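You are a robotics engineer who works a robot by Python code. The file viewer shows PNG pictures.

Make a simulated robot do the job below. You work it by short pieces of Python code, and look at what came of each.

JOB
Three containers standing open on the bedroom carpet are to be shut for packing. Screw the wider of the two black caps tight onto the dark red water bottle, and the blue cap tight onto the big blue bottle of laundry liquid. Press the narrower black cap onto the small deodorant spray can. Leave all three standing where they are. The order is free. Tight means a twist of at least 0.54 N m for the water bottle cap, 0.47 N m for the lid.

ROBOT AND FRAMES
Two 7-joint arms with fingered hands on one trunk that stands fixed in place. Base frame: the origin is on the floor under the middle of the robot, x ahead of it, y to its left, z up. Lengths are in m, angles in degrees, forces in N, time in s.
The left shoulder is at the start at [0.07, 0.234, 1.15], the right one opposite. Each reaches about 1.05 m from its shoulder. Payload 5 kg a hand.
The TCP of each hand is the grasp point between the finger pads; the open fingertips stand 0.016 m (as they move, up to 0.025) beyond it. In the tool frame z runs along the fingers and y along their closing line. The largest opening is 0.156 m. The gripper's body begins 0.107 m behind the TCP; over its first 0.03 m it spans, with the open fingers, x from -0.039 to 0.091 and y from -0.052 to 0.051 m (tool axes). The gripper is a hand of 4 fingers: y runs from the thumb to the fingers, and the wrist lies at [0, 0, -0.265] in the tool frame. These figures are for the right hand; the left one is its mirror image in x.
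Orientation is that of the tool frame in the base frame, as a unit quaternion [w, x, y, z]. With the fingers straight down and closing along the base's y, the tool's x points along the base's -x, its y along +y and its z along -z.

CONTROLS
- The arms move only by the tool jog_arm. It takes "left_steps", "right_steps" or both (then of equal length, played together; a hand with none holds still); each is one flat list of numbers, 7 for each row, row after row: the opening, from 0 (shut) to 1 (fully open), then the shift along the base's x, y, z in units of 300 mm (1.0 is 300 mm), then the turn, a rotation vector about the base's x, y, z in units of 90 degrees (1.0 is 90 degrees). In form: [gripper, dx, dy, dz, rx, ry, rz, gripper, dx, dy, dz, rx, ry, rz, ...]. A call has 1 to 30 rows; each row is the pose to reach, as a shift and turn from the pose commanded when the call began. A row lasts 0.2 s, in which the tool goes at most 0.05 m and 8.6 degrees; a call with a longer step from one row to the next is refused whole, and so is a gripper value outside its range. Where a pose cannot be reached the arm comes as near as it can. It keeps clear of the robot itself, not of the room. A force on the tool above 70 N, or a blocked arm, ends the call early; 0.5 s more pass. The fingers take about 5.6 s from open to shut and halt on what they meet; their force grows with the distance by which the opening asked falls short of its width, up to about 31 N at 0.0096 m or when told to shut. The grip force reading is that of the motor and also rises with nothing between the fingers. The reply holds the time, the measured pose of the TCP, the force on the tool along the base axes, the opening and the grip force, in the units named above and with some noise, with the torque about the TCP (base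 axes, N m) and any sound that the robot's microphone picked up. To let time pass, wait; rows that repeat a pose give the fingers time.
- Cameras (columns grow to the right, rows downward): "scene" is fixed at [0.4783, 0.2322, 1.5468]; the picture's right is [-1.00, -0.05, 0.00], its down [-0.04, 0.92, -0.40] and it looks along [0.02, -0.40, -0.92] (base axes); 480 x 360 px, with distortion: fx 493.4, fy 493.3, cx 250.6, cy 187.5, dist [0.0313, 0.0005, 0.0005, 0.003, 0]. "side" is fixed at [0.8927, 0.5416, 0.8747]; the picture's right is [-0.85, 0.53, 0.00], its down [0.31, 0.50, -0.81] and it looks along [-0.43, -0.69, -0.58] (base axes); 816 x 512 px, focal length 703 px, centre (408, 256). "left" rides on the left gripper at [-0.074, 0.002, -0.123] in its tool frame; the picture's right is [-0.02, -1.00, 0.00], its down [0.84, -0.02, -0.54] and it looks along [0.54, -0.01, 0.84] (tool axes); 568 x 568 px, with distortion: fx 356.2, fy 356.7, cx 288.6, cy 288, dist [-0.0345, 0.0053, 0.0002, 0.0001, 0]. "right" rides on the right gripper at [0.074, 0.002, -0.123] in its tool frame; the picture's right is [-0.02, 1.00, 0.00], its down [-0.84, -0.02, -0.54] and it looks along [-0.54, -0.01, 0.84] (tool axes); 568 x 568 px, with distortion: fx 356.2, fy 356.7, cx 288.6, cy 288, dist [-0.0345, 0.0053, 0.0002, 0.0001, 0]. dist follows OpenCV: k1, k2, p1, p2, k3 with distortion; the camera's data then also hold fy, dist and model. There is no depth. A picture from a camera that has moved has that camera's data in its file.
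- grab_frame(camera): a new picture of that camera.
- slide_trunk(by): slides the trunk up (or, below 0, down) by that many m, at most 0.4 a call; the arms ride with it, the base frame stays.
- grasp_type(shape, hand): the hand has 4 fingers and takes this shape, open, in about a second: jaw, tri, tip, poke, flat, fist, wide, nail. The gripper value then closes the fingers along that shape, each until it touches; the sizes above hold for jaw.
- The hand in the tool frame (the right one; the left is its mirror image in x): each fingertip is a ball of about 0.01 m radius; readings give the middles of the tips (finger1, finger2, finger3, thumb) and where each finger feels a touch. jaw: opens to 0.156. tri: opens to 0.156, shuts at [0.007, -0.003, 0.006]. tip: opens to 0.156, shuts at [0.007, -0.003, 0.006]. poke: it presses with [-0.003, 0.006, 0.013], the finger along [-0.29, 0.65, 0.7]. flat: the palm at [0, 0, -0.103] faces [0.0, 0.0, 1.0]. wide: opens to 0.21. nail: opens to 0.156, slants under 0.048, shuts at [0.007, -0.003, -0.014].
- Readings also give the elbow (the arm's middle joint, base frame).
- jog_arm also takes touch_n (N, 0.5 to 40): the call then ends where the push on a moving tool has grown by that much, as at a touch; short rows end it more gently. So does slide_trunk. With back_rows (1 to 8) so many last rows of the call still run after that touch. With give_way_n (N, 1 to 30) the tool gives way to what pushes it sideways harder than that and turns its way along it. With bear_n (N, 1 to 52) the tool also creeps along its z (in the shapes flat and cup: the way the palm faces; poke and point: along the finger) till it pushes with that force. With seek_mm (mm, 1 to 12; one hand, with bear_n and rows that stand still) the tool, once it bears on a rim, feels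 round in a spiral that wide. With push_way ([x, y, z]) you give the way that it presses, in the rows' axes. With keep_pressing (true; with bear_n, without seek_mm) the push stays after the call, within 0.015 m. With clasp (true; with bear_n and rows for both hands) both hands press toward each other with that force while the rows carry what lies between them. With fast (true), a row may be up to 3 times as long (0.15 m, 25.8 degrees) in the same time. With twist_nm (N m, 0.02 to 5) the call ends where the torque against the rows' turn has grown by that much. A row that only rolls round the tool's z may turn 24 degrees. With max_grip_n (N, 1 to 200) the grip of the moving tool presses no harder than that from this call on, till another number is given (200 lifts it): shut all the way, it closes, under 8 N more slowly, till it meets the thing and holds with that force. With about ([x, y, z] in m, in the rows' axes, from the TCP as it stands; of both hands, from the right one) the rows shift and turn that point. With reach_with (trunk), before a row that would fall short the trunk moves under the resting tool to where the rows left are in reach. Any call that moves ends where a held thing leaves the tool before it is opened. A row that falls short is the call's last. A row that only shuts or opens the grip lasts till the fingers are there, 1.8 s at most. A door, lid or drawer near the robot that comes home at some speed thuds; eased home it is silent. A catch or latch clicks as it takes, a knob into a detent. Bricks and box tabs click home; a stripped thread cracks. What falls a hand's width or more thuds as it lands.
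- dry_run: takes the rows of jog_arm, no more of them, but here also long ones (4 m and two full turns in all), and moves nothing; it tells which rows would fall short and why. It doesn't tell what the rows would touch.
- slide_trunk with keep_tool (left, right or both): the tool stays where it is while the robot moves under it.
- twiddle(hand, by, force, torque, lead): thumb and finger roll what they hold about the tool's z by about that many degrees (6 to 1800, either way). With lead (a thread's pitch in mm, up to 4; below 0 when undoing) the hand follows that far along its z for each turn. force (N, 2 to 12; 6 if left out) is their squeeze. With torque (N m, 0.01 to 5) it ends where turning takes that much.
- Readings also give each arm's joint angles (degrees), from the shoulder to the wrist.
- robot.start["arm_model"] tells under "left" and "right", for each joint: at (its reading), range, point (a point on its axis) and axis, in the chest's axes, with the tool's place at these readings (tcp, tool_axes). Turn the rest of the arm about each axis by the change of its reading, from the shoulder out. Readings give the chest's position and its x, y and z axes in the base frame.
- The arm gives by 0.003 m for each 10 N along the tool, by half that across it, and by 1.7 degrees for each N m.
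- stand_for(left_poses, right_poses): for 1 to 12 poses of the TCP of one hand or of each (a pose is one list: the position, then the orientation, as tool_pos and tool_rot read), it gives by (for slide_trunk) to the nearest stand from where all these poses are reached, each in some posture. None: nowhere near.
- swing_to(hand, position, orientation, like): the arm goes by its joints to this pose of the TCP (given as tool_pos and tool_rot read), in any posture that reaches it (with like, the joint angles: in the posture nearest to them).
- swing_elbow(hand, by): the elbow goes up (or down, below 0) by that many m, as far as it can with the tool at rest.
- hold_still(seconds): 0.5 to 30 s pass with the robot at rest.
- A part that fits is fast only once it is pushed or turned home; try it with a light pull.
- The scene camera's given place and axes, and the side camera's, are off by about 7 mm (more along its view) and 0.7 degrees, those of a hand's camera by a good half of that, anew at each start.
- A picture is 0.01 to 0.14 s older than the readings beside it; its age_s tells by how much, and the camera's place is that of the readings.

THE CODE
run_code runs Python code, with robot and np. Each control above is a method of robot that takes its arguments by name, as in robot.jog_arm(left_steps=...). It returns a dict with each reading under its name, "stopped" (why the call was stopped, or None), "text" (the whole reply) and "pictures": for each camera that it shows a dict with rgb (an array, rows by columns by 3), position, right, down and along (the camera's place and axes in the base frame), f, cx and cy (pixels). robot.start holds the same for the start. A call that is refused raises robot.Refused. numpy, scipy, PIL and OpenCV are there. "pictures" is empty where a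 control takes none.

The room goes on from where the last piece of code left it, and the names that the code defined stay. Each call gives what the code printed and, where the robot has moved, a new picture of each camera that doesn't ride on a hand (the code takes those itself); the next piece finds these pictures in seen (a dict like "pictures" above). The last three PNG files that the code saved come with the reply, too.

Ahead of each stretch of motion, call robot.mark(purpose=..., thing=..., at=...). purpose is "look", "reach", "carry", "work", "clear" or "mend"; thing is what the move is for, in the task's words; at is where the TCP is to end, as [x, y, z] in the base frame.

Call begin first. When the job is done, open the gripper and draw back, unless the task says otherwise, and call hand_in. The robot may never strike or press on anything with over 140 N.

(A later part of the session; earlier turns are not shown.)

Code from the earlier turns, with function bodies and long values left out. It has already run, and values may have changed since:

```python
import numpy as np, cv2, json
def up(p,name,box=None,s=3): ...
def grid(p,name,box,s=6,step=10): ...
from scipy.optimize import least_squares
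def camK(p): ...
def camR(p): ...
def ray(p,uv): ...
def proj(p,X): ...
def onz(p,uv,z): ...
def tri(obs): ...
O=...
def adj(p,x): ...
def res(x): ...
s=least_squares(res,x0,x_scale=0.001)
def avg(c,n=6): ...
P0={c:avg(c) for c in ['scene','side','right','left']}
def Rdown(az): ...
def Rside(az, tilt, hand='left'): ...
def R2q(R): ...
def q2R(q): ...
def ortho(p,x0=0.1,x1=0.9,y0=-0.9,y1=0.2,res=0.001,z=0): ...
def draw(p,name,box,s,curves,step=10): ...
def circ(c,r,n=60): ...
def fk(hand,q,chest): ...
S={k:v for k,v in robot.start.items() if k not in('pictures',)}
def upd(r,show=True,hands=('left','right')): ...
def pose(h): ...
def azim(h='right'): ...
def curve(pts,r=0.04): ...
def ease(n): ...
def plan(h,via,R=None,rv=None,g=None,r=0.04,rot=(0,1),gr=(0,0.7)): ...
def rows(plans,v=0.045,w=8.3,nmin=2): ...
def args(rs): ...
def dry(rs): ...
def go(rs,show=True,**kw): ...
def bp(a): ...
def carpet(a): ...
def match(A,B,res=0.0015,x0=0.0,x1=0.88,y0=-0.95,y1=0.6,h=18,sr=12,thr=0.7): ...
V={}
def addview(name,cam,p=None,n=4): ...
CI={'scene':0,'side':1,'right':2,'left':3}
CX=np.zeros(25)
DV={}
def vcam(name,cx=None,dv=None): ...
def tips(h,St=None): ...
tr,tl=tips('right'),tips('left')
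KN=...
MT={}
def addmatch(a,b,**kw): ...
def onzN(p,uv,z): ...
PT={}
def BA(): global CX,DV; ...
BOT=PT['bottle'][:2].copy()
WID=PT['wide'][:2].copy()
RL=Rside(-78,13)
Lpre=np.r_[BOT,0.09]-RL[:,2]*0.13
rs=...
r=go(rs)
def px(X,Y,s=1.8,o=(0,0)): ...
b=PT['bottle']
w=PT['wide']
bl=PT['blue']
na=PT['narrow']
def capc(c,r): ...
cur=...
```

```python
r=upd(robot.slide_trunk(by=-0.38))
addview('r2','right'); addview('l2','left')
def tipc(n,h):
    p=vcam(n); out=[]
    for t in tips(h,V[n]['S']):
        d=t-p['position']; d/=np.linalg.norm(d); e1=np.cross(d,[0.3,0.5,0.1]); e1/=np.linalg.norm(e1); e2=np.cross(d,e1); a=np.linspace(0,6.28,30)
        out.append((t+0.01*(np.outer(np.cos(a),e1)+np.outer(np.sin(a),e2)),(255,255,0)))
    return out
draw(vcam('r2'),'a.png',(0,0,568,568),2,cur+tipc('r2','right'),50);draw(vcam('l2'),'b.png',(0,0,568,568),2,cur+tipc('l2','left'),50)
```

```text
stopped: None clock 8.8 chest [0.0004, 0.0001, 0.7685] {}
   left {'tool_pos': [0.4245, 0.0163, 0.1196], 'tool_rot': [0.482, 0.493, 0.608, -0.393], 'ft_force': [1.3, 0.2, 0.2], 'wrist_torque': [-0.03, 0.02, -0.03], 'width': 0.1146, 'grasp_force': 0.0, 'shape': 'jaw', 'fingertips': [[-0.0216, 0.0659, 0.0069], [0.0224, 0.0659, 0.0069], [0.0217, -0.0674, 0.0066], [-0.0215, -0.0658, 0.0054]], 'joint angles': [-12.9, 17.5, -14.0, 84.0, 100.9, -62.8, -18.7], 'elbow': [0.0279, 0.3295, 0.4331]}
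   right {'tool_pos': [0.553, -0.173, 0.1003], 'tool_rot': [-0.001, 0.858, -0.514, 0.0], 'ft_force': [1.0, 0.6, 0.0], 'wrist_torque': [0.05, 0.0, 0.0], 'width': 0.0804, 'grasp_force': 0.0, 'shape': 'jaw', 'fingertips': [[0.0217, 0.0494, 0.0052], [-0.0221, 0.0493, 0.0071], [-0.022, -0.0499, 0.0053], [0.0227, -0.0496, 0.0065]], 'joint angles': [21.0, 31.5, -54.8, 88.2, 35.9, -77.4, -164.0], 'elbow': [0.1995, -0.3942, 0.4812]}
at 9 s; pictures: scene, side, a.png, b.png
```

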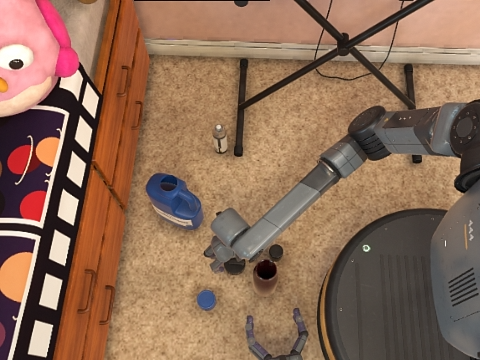

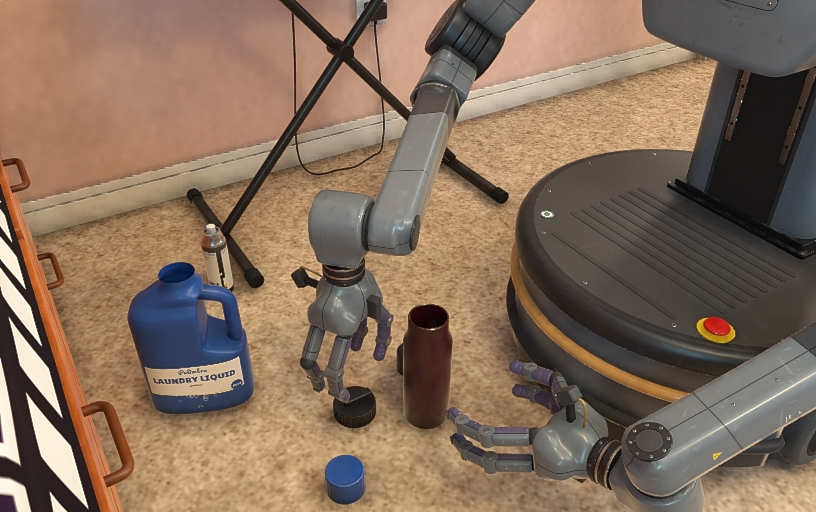

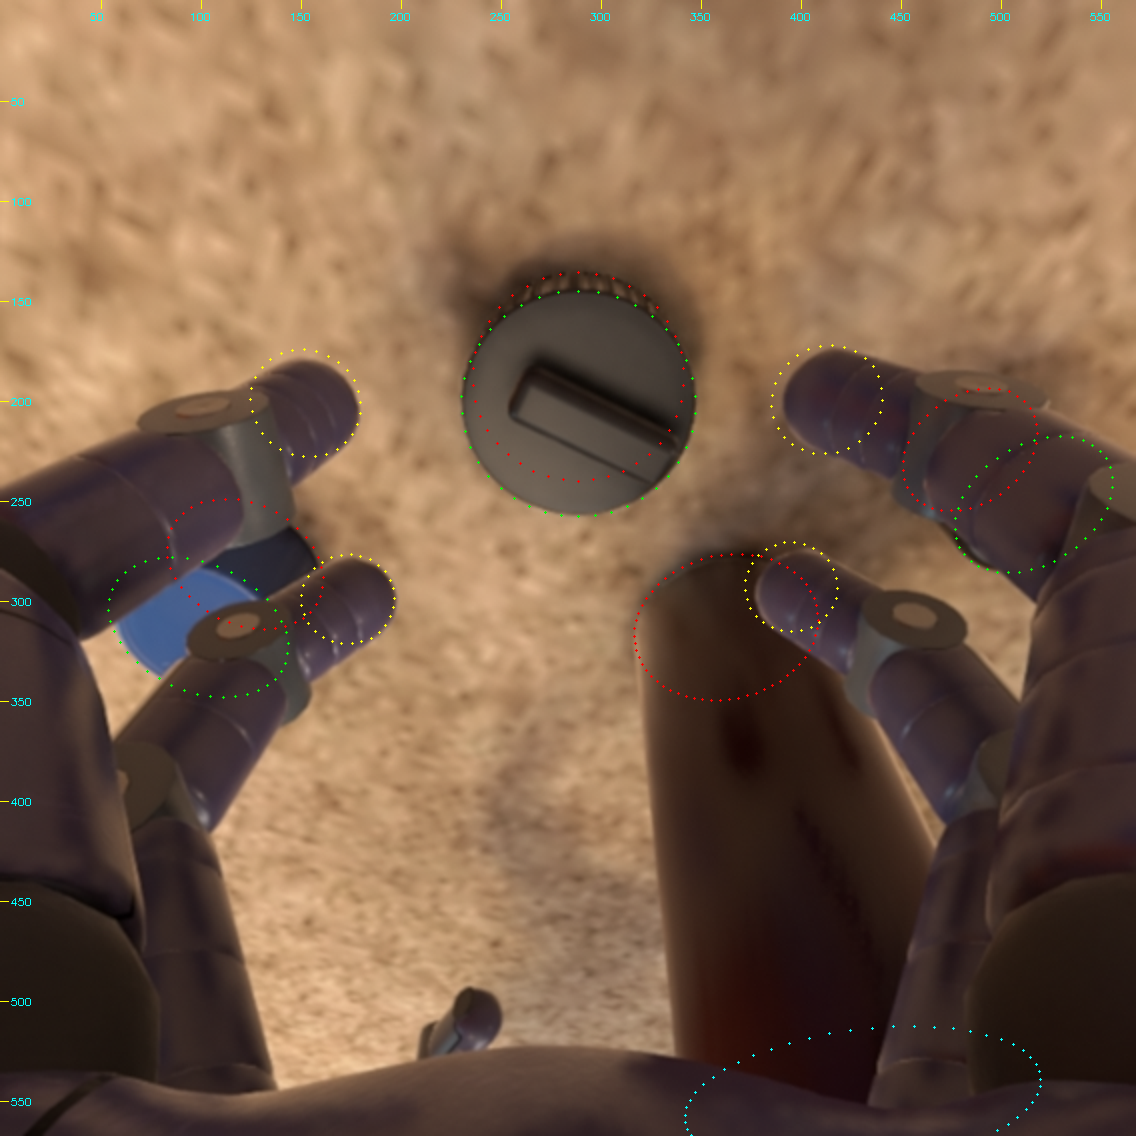

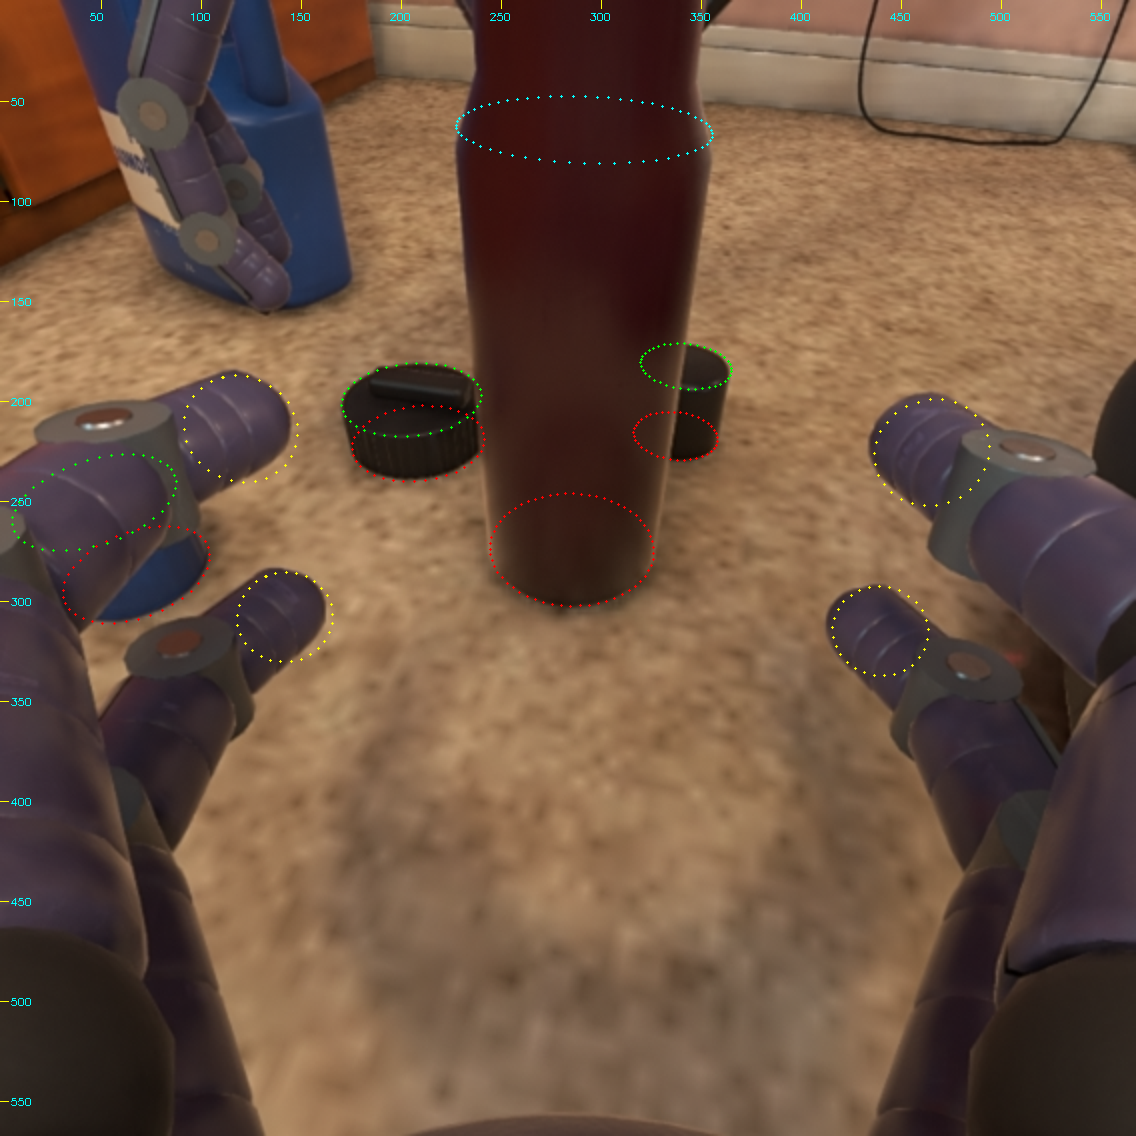

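```python
for a,b in [('r1','r2'),('side','r2'),('l1','l2'),('side','l2')]: addmatch(a,b)
O['wide']['r2']=px(579,403.5,2)
BA()
BOT=PT['bottle'][:2].copy(); WID=PT['wide'][:2].copy()
def grip(h,g,n=1,**kw): return go({h:np.array([[g,0,0,0,0,0,0]]*n)},**kw)
r=go(rows({'right':plan('right',[np.r_[WID,0.06],np.r_[WID,0.021]],R=Rdown(298))},v=0.025))
addview('r3','right'); draw(vcam('r3'),'a.png',(0,0,568,568),2,capc(PT['wide'],0.034)+tipc('r3','right'),50)
```

```text
r1 r2 38 [-0.0009  0.001 ] [0.0003 0.0005]
side r2 8 [-0.0002  0.0019] [0.0003 0.0005]
l1 l2 166 [0.    0.001] [0.0004 0.0005]
side l2 203 [0.0009 0.0013] [0.0002 0.0004]
{'prior': 0.86, 'dv': 0.71, ('scene', 'side'): 0.18, ('scene', 'right'): 0.19, ('side', 'right'): 0.16, ('side', 'left'): 0.61, ('scene', 'left'): 0.46, ('scene', 'r1'): 0.35, ('scene', 'l1'): 0.34, ('side', 'r1'): 0.41, ('side', 'l1'): 0.28, ('right', 'r1'): 0.4, ('r1', 'l1'): 0.23, ('r1', 'r2'): 0.24, ('side', 'r2'): 0.23, ('l1', 'l2'): 0.6, ('side', 'l2'): 0.35, 'kn': 0.56, 'obj': 0.69}
[[ 0.0032 -0.002   0.0081 -0.0008  0.0007 -0.0034]
 [ 0.0006 -0.0035 -0.0041  0.0009  0.0045 -0.0036]
 [ 0.0012  0.0065  0.0012 -0.0016  0.0022 -0.0027]
 [ 0.0013  0.0007  0.0008  0.0075 -0.0022 -0.0072]] 0.0009648554234501576
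bottle [ 0.4528 -0.1084  0.2041]
wide [ 0.5501 -0.1708  0.0232]
blue [ 0.6295 -0.0501  0.0391]
jug [ 0.7432 -0.3377  0.2532]
nozzle [ 0.6216 -0.5877  0.1533]
narrow [ 0.4189 -0.2098  0.0406]
stopped: None clock 10.2 chest [0.0005, 0.0001, 0.7684] {}
   right {'tool_pos': [0.5495, -0.1703, 0.0196], 'tool_rot': [0.0, 0.858, -0.513, 0.0], 'ft_force': [-0.1, -0.1, -0.4], 'wrist_torque': [0.03, 0.0, 0.04], 'width': 0.0804, 'grasp_force': 0.1, 'shape': 'jaw', 'fingertips': [[0.0217, 0.0494, 0.0052], [-0.0221, 0.0493, 0.0071], [-0.022, -0.0499, 0.0053], [0.0227, -0.0496, 0.0065]], 'joint angles': [21.8, 25.5, -58.6, 73.5, 34.5, -67.7, -166.4], 'elbow': [0.2097, -0.3574, 0.4712], "joints allow a turn about the tool's z of": [220.0, -10.0]}
at 10 s; pictures: scene, side, a.png
```

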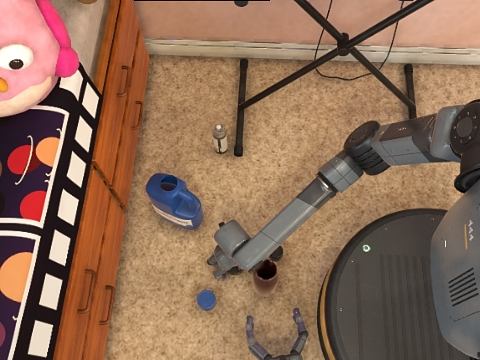

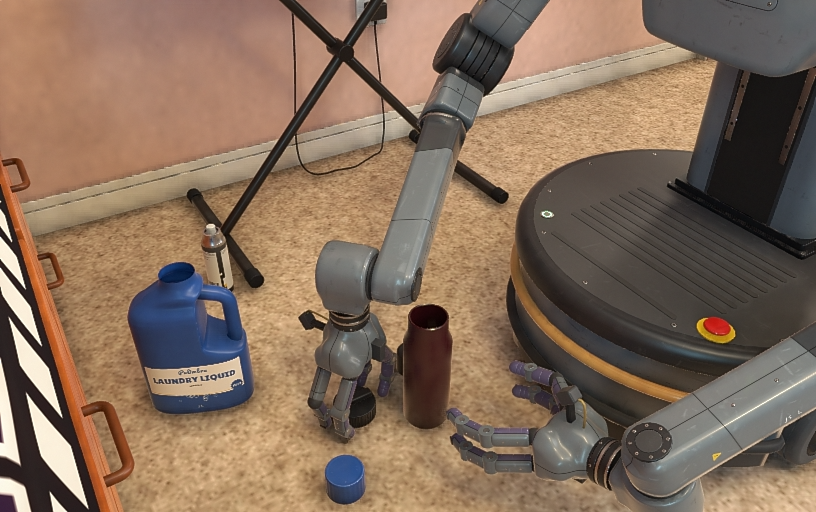

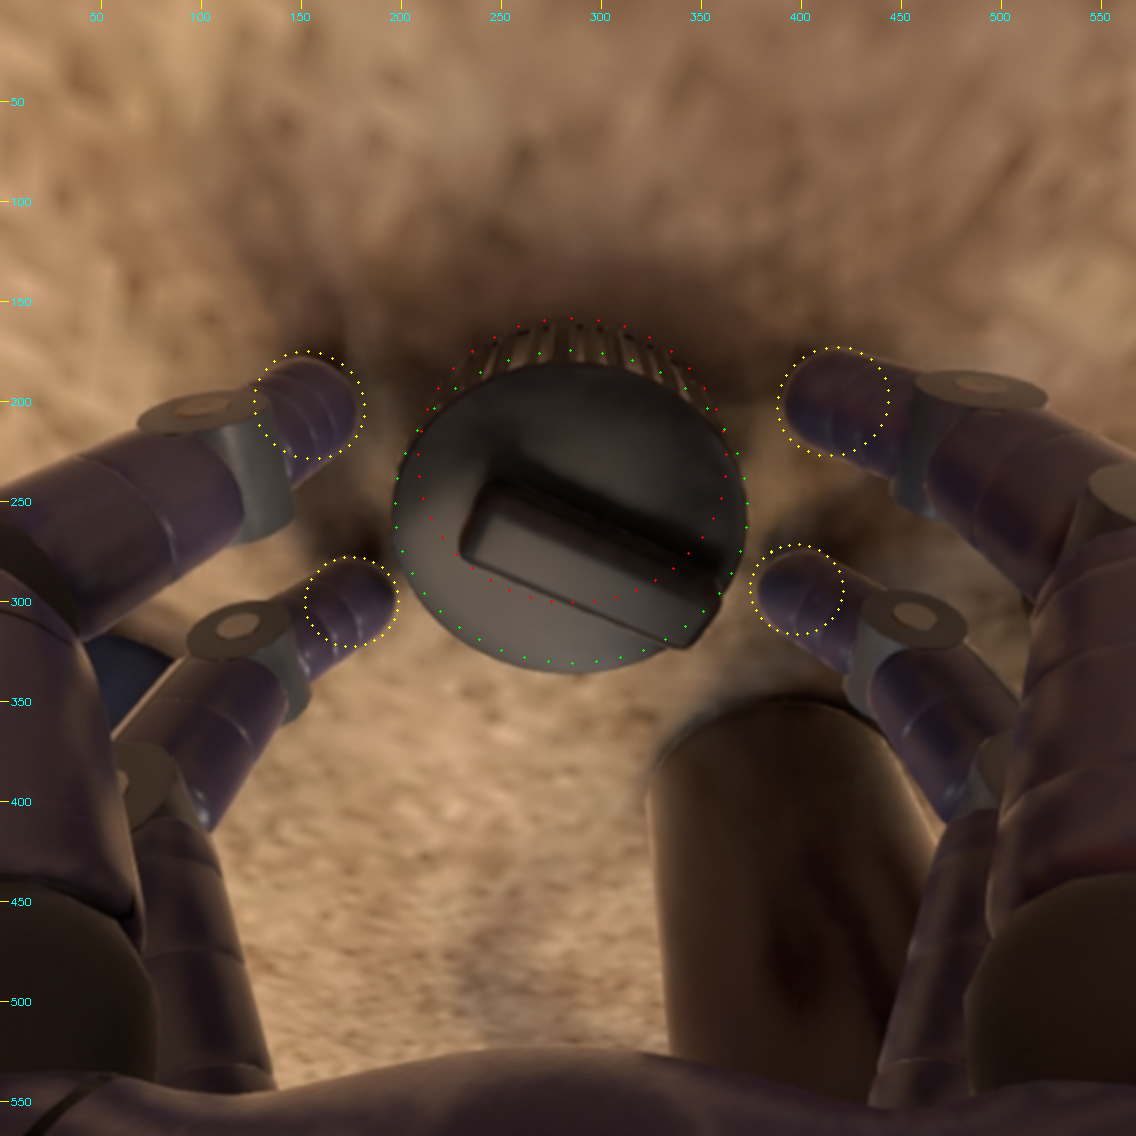

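```python
r=grip('right',0.0,n=1,max_grip_n=25)
addview('r4','right'); T=pose('right')[0]
draw(vcam('r4'),'a.png',(130,110,440,400),4,capc(np.r_[T[:2],0.026],0.0335)+tipc('r4','right'),20)
addview('l3','left'); grid(V['l3']['p'],'b.png',(110,130,290,270),6)
```

```text
stopped: None clock 11.9 chest [0.0005, 0.0001, 0.7684] {}
   right {'tool_pos': [0.5492, -0.1705, 0.0197], 'tool_rot': [0.0, 0.857, -0.515, 0.0], 'ft_force': [0.0, 0.2, 0.6], 'mean force': [0.1, 0.1, 0.2], 'wrist_torque': [-0.02, 0.0, -0.02], 'width': 0.0485, 'grasp_force': 25.4, 'shape': 'jaw', 'fingertips': [[0.0222, 0.0339, 0.0063], [-0.0217, 0.0328, 0.0059], [-0.0222, -0.0331, 0.0059], [0.0236, -0.0314, 0.006]], 'touch': [[0.0202, 0.0276, 0.006], [-0.0193, 0.0278, 0.0063], [-0.0199, -0.0274, 0.0056], [0.0198, -0.0264, 0.0065]], 'joint angles': [21.7, 25.6, -58.6, 73.6, 34.4, -67.6, -166.3], 'elbow': [0.2053, -0.3605, 0.4702], "joints allow a turn about the tool's z of": [220.0, -10.0]}
at 12 s; pictures: scene, side, a.png, b.png
```

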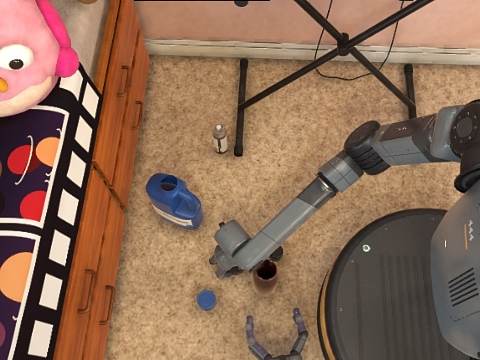

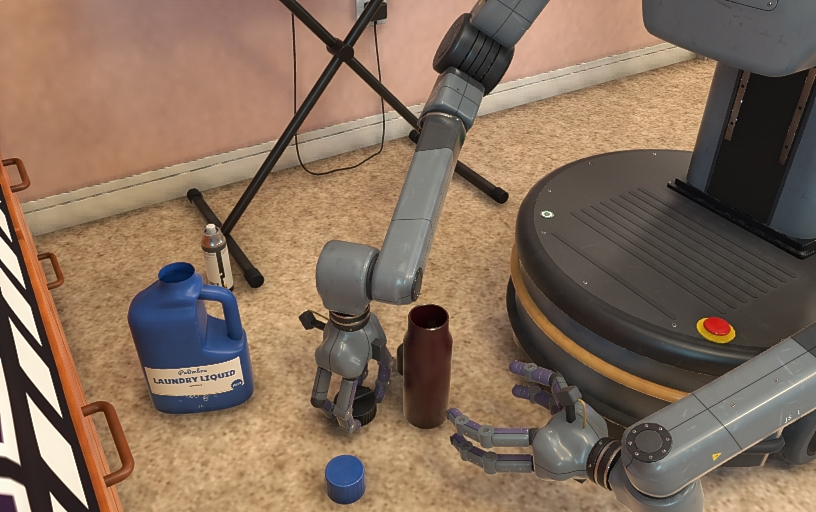

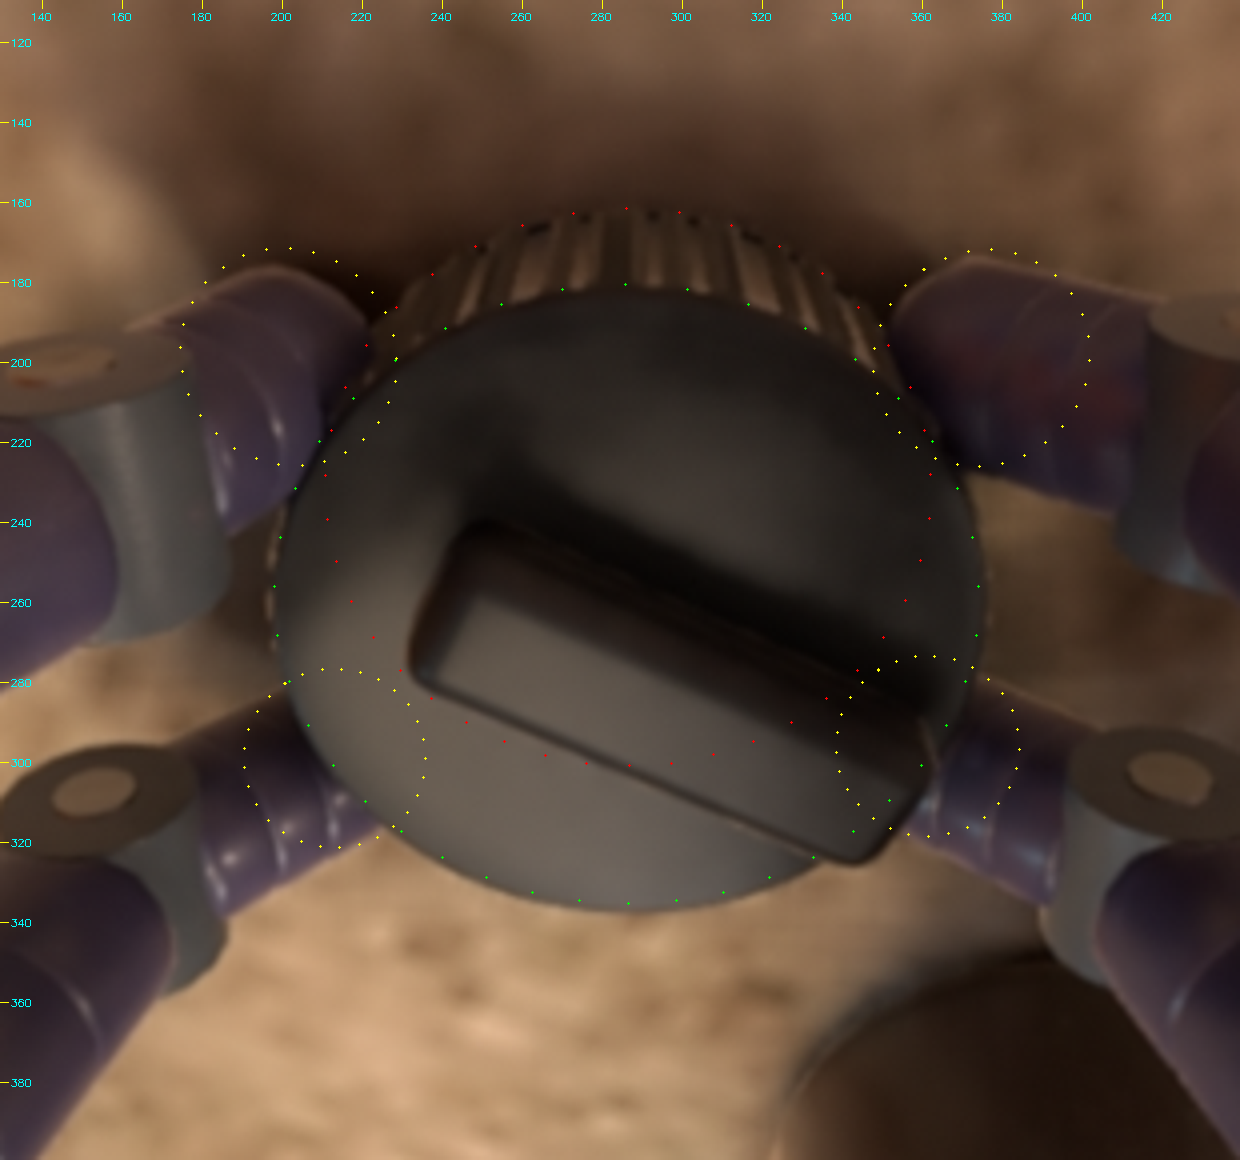

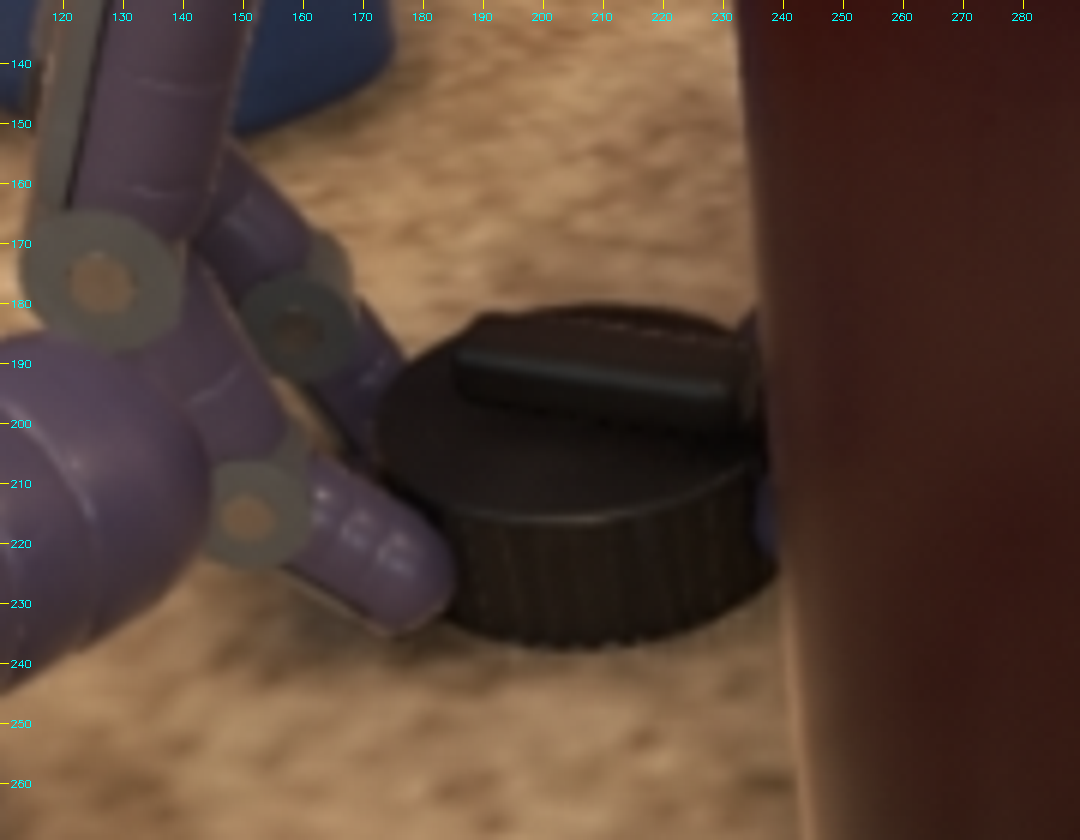

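```python
Lg=np.r_[BOT,0.09]-RL[:,2]*0.005
rs=rows({'right':plan('right',[np.r_[WID,0.262],np.r_[BOT,0.255],np.r_[BOT,0.236]],R=Rdown(302),r=0.04,rot=(0.5,1)),'left':plan('left',[Lg],R=RL)},v=0.035)
dry(rs)
robot.mark(purpose='carry',thing='wider black cap',at=[float(BOT[0]),float(BOT[1]),0.215])
r=go(rs)
addview('l4','left');addview('r5','right')
b=PT['bottle'];curb=[(circ(b,0.030),(0,255,0)),(circ([b[0],b[1],0.003],0.036),(255,0,0)),(circ([b[0],b[1],0.16],0.036),(0,255,255))]
draw(vcam('r5'),'a.png',(0,0,568,568),2,curb+tipc('r5','right'),50);draw(vcam('l4'),'b.png',(0,0,568,568),2,curb+tipc('l4','left'),50)
```

```text
12 rows: every row is in reach
left fingertips at the last pose, as now bent (base frame): [[0.518, -0.1, 0.113], [0.516, -0.091, 0.07], [0.386, -0.119, 0.069], [0.389, -0.127, 0.113]]
right fingertips at the last pose, as now bent (base frame): [[0.436, -0.146, 0.231], [0.414, -0.108, 0.231], [0.47, -0.073, 0.231], [0.493, -0.112, 0.231]]
stopped: None clock 14.7 chest [0.0006, -0.0004, 0.7703] {}
   right {'tool_pos': [0.4531, -0.108, 0.2376], 'tool_rot': [0.001, 0.873, -0.488, 0.0], 'ft_force': [-0.4, -0.1, 0.7], 'wrist_torque': [-0.05, 0.05, 0.01], 'width': 0.0484, 'grasp_force': 24.7, 'shape': 'jaw', 'fingertips': [[0.0222, 0.0339, 0.0063], [-0.0219, 0.0325, 0.0052], [-0.0222, -0.0331, 0.0059], [0.0236, -0.0314, 0.006]], 'touch': [[0.0201, 0.0281, 0.0058], [-0.0187, 0.0282, 0.0066], [-0.02, -0.0282, 0.0054], [0.0198, -0.0254, 0.0056]], 'joint angles': [16.0, 38.9, -55.2, 119.7, 35.1, -94.5, -151.3], 'elbow': [0.1682, -0.4324, 0.4958], "joints allow a turn about the tool's z of": [200.0, -30.0]}
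   left {'tool_pos': [0.4515, -0.1015, 0.0927], 'tool_rot': [0.485, 0.49, 0.61, -0.391], 'ft_force': [0.4, 0.3, 0.6], 'wrist_torque': [0.01, 0.0, 0.0], 'width': 0.1148, 'grasp_force': 0.1, 'shape': 'jaw', 'fingertips': [[-0.0227, 0.0648, 0.0064], [0.0221, 0.0646, 0.0069], [0.0217, -0.0674, 0.0066], [-0.0215, -0.0658, 0.0054]], 'joint angles': [-4.1, 7.6, -22.4, 71.9, 97.3, -55.0, -21.2], 'elbow': [0.0766, 0.2667, 0.4178], "joints allow a turn about the tool's z of": [10.0, -200.0]}
at 15 s; pictures: scene, side, a.png, b.png
```

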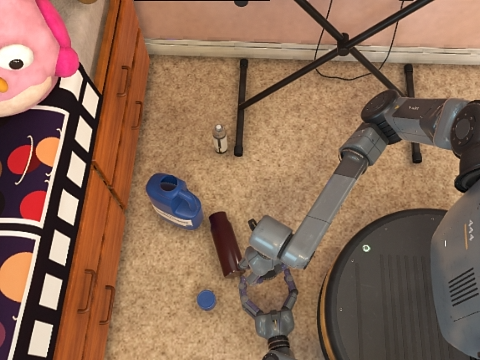

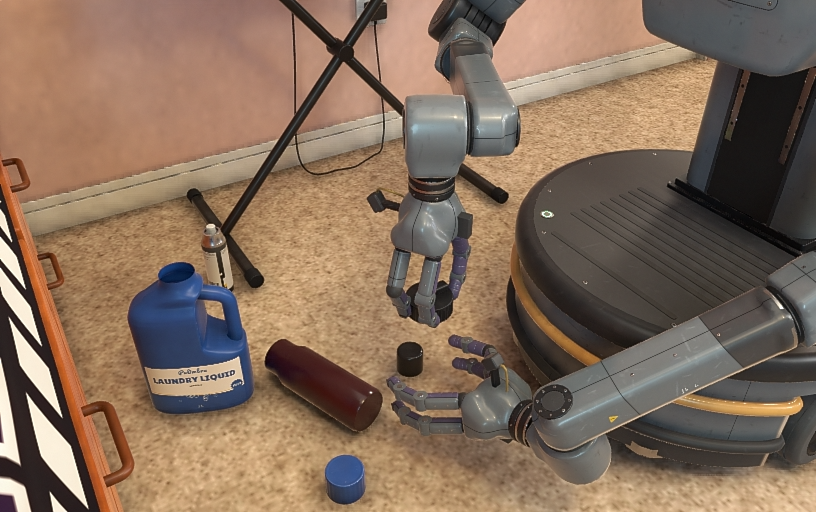

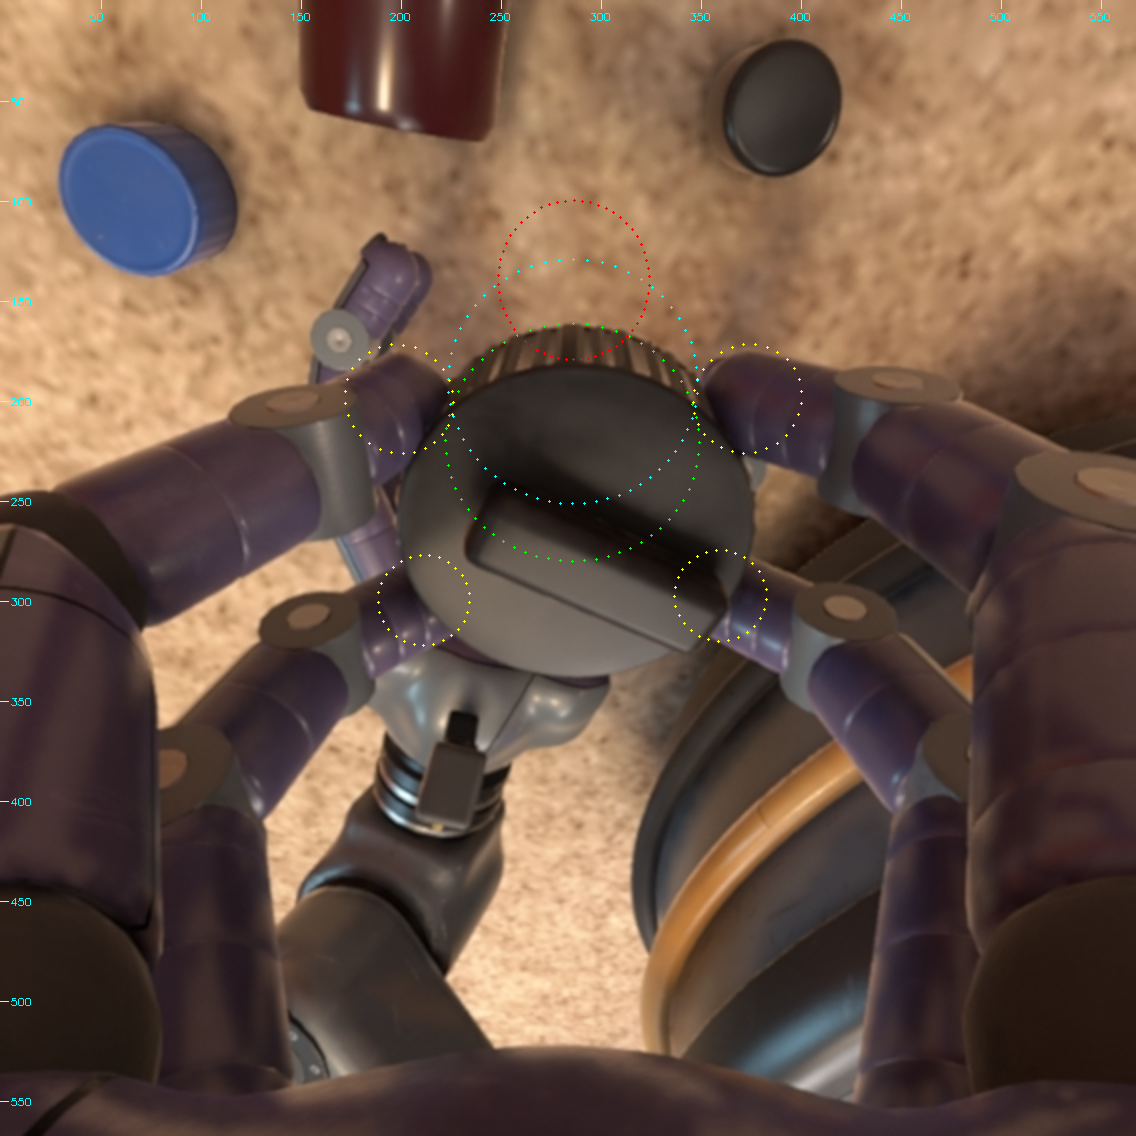

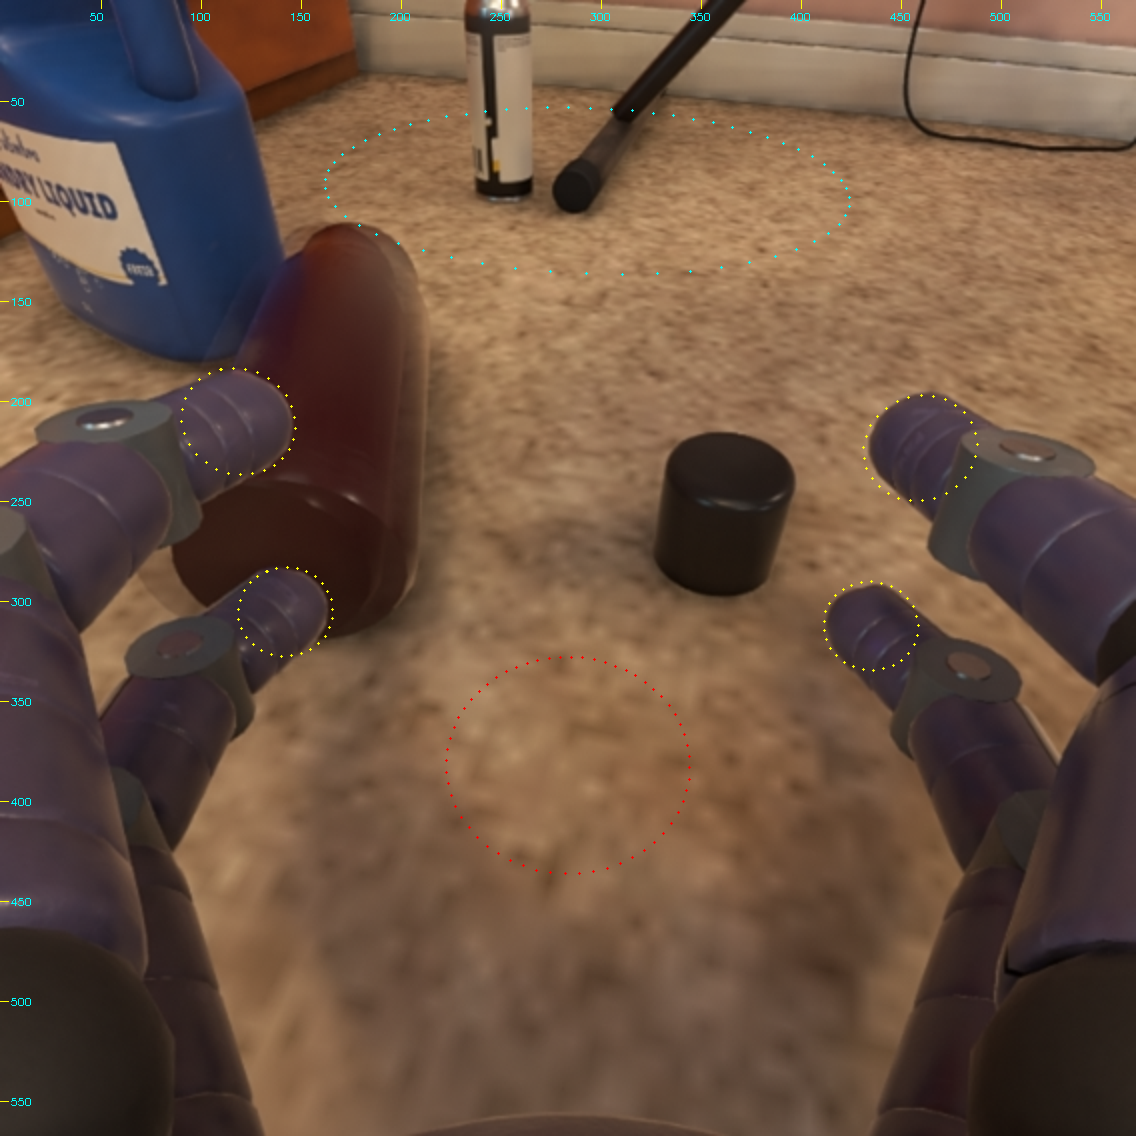

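```python
print(r['text'][:300]); print([k for k in r])
print(np.round(rs['right'][:,1:4]*0.3+[0.5492,-0.1705,0.0197],4)); print(rs['right'][:,[0,4,5,6]]*[1,90,90,90])
print(np.round(rs['left'][:,1:4]*0.3+[0.4245,0.0163,0.1196],4)); print(rs['left'][:,[0,4,5,6]]*[1,90,90,90])
import time; time.sleep(2.5)
for c in('scene','side','left','right'): addview(c+'5',c)
grid(V['scene5']['p'],'a.png',(140,160,320,340),6); grid(V['side5']['p'],'b.png',(120,250,520,512),3); up(V['left5']['p'],'c.png',s=2)
```

```text
clock: 14.7
left_tool_pos: [0.4515, -0.1015, 0.0927]
left_tool_rot: [0.485, 0.49, 0.61, -0.391]
left_ft_force: [0.4, 0.3, 0.6]
left_wrist_torque: [0.01, 0.0, 0.0]
left_width: 0.1148
left_grasp_force: 0.1
left_shape: jaw
left_fingertips: [[-0.0227, 0.0648, 0.0064], [0.0221, 0.0646, 0.0069], [0.0217, 
['stopped', 'text', 'clock', 'left_tool_pos', 'left_tool_rot', 'left_ft_force', 'left_wrist_torque', 'left_width', 'left_grasp_force', 'left_shape', 'left_fingertips', 'left_joint angles', 'left_elbow', 'right_tool_pos', 'right_tool_rot', 'right_ft_force', 'right_wrist_torque', 'right_width', 'right_grasp_force', 'right_shape', 'right_fingertips', 'right_touch', 'right_joint angles', 'right_elbow', "left joints allow a turn about the tool's z of", "right joints allow a turn about the tool's z of", 'trunk travel left (down, up)', 'chest position', 'chest axes', 'pictures']
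[[ 0.5492 -0.1705  0.0334]
 [ 0.5493 -0.1705  0.0609]
 [ 0.5495 -0.1706  0.0953]
 [ 0.5496 -0.1706  0.1297]
 [ 0.5497 -0.1707  0.164 ]
 [ 0.5498 -0.1707  0.1984]
 [ 0.5492 -0.1702  0.2327]
 [ 0.532  -0.1592  0.2578]
 [ 0.5032 -0.1407  0.2586]
 [ 0.4743 -0.1222  0.2565]
 [ 0.4533 -0.1087  0.2497]
 [ 0.4528 -0.1084  0.236 ]]
[[0.     0.     0.     0.    ]
 [0.     0.     0.     0.    ]
 [0.     0.     0.     0.    ]
 [0.     0.     0.     0.    ]
 [0.     0.     0.     0.    ]
 [0.     0.     0.     0.    ]
 [0.     0.     0.     0.7704]
 [0.     0.     0.     1.5408]
 [0.     0.     0.     2.3112]
 [0.     0.     0.     3.0816]
 [0.     0.     0.     3.698 ]
 [0.     0.     0.     4.0061]]
[[ 0.4255  0.0117  0.1186]
 [ 0.4274  0.0026  0.1165]
 [ 0.4298 -0.0087  0.1139]
 [ 0.4322 -0.0201  0.1113]
 [ 0.4346 -0.0315  0.1087]
 [ 0.437  -0.0429  0.1061]
 [ 0.4394 -0.0543  0.1035]
 [ 0.4418 -0.0656  0.1009]
 [ 0.4442 -0.077   0.0983]
 [ 0.4466 -0.0884  0.0957]
 [ 0.4485 -0.0975  0.0937]
 [ 0.4495 -0.102   0.0926]]
[[ 0.72   -0.0012 -0.0062  0.0075]
 [ 0.72   -0.0037 -0.0186  0.0224]
 [ 0.72   -0.0069 -0.0341  0.0411]
 [ 0.72   -0.01   -0.0496  0.0598]
 [ 0.72   -0.0131 -0.0651  0.0784]
 [ 0.72   -0.0162 -0.0806  0.0971]
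 [ 0.72   -0.0194 -0.0961  0.1158]
 [ 0.72   -0.0225 -0.1117  0.1345]
 [ 0.72   -0.0256 -0.1272  0.1532]
 [ 0.72   -0.0287 -0.1427  0.1718]
 [ 0.72   -0.0312 -0.1551  0.1868]
 [ 0.72   -0.0325 -0.1613  0.1942]]
at 15 s; pictures: a.png, b.png, c.png
```

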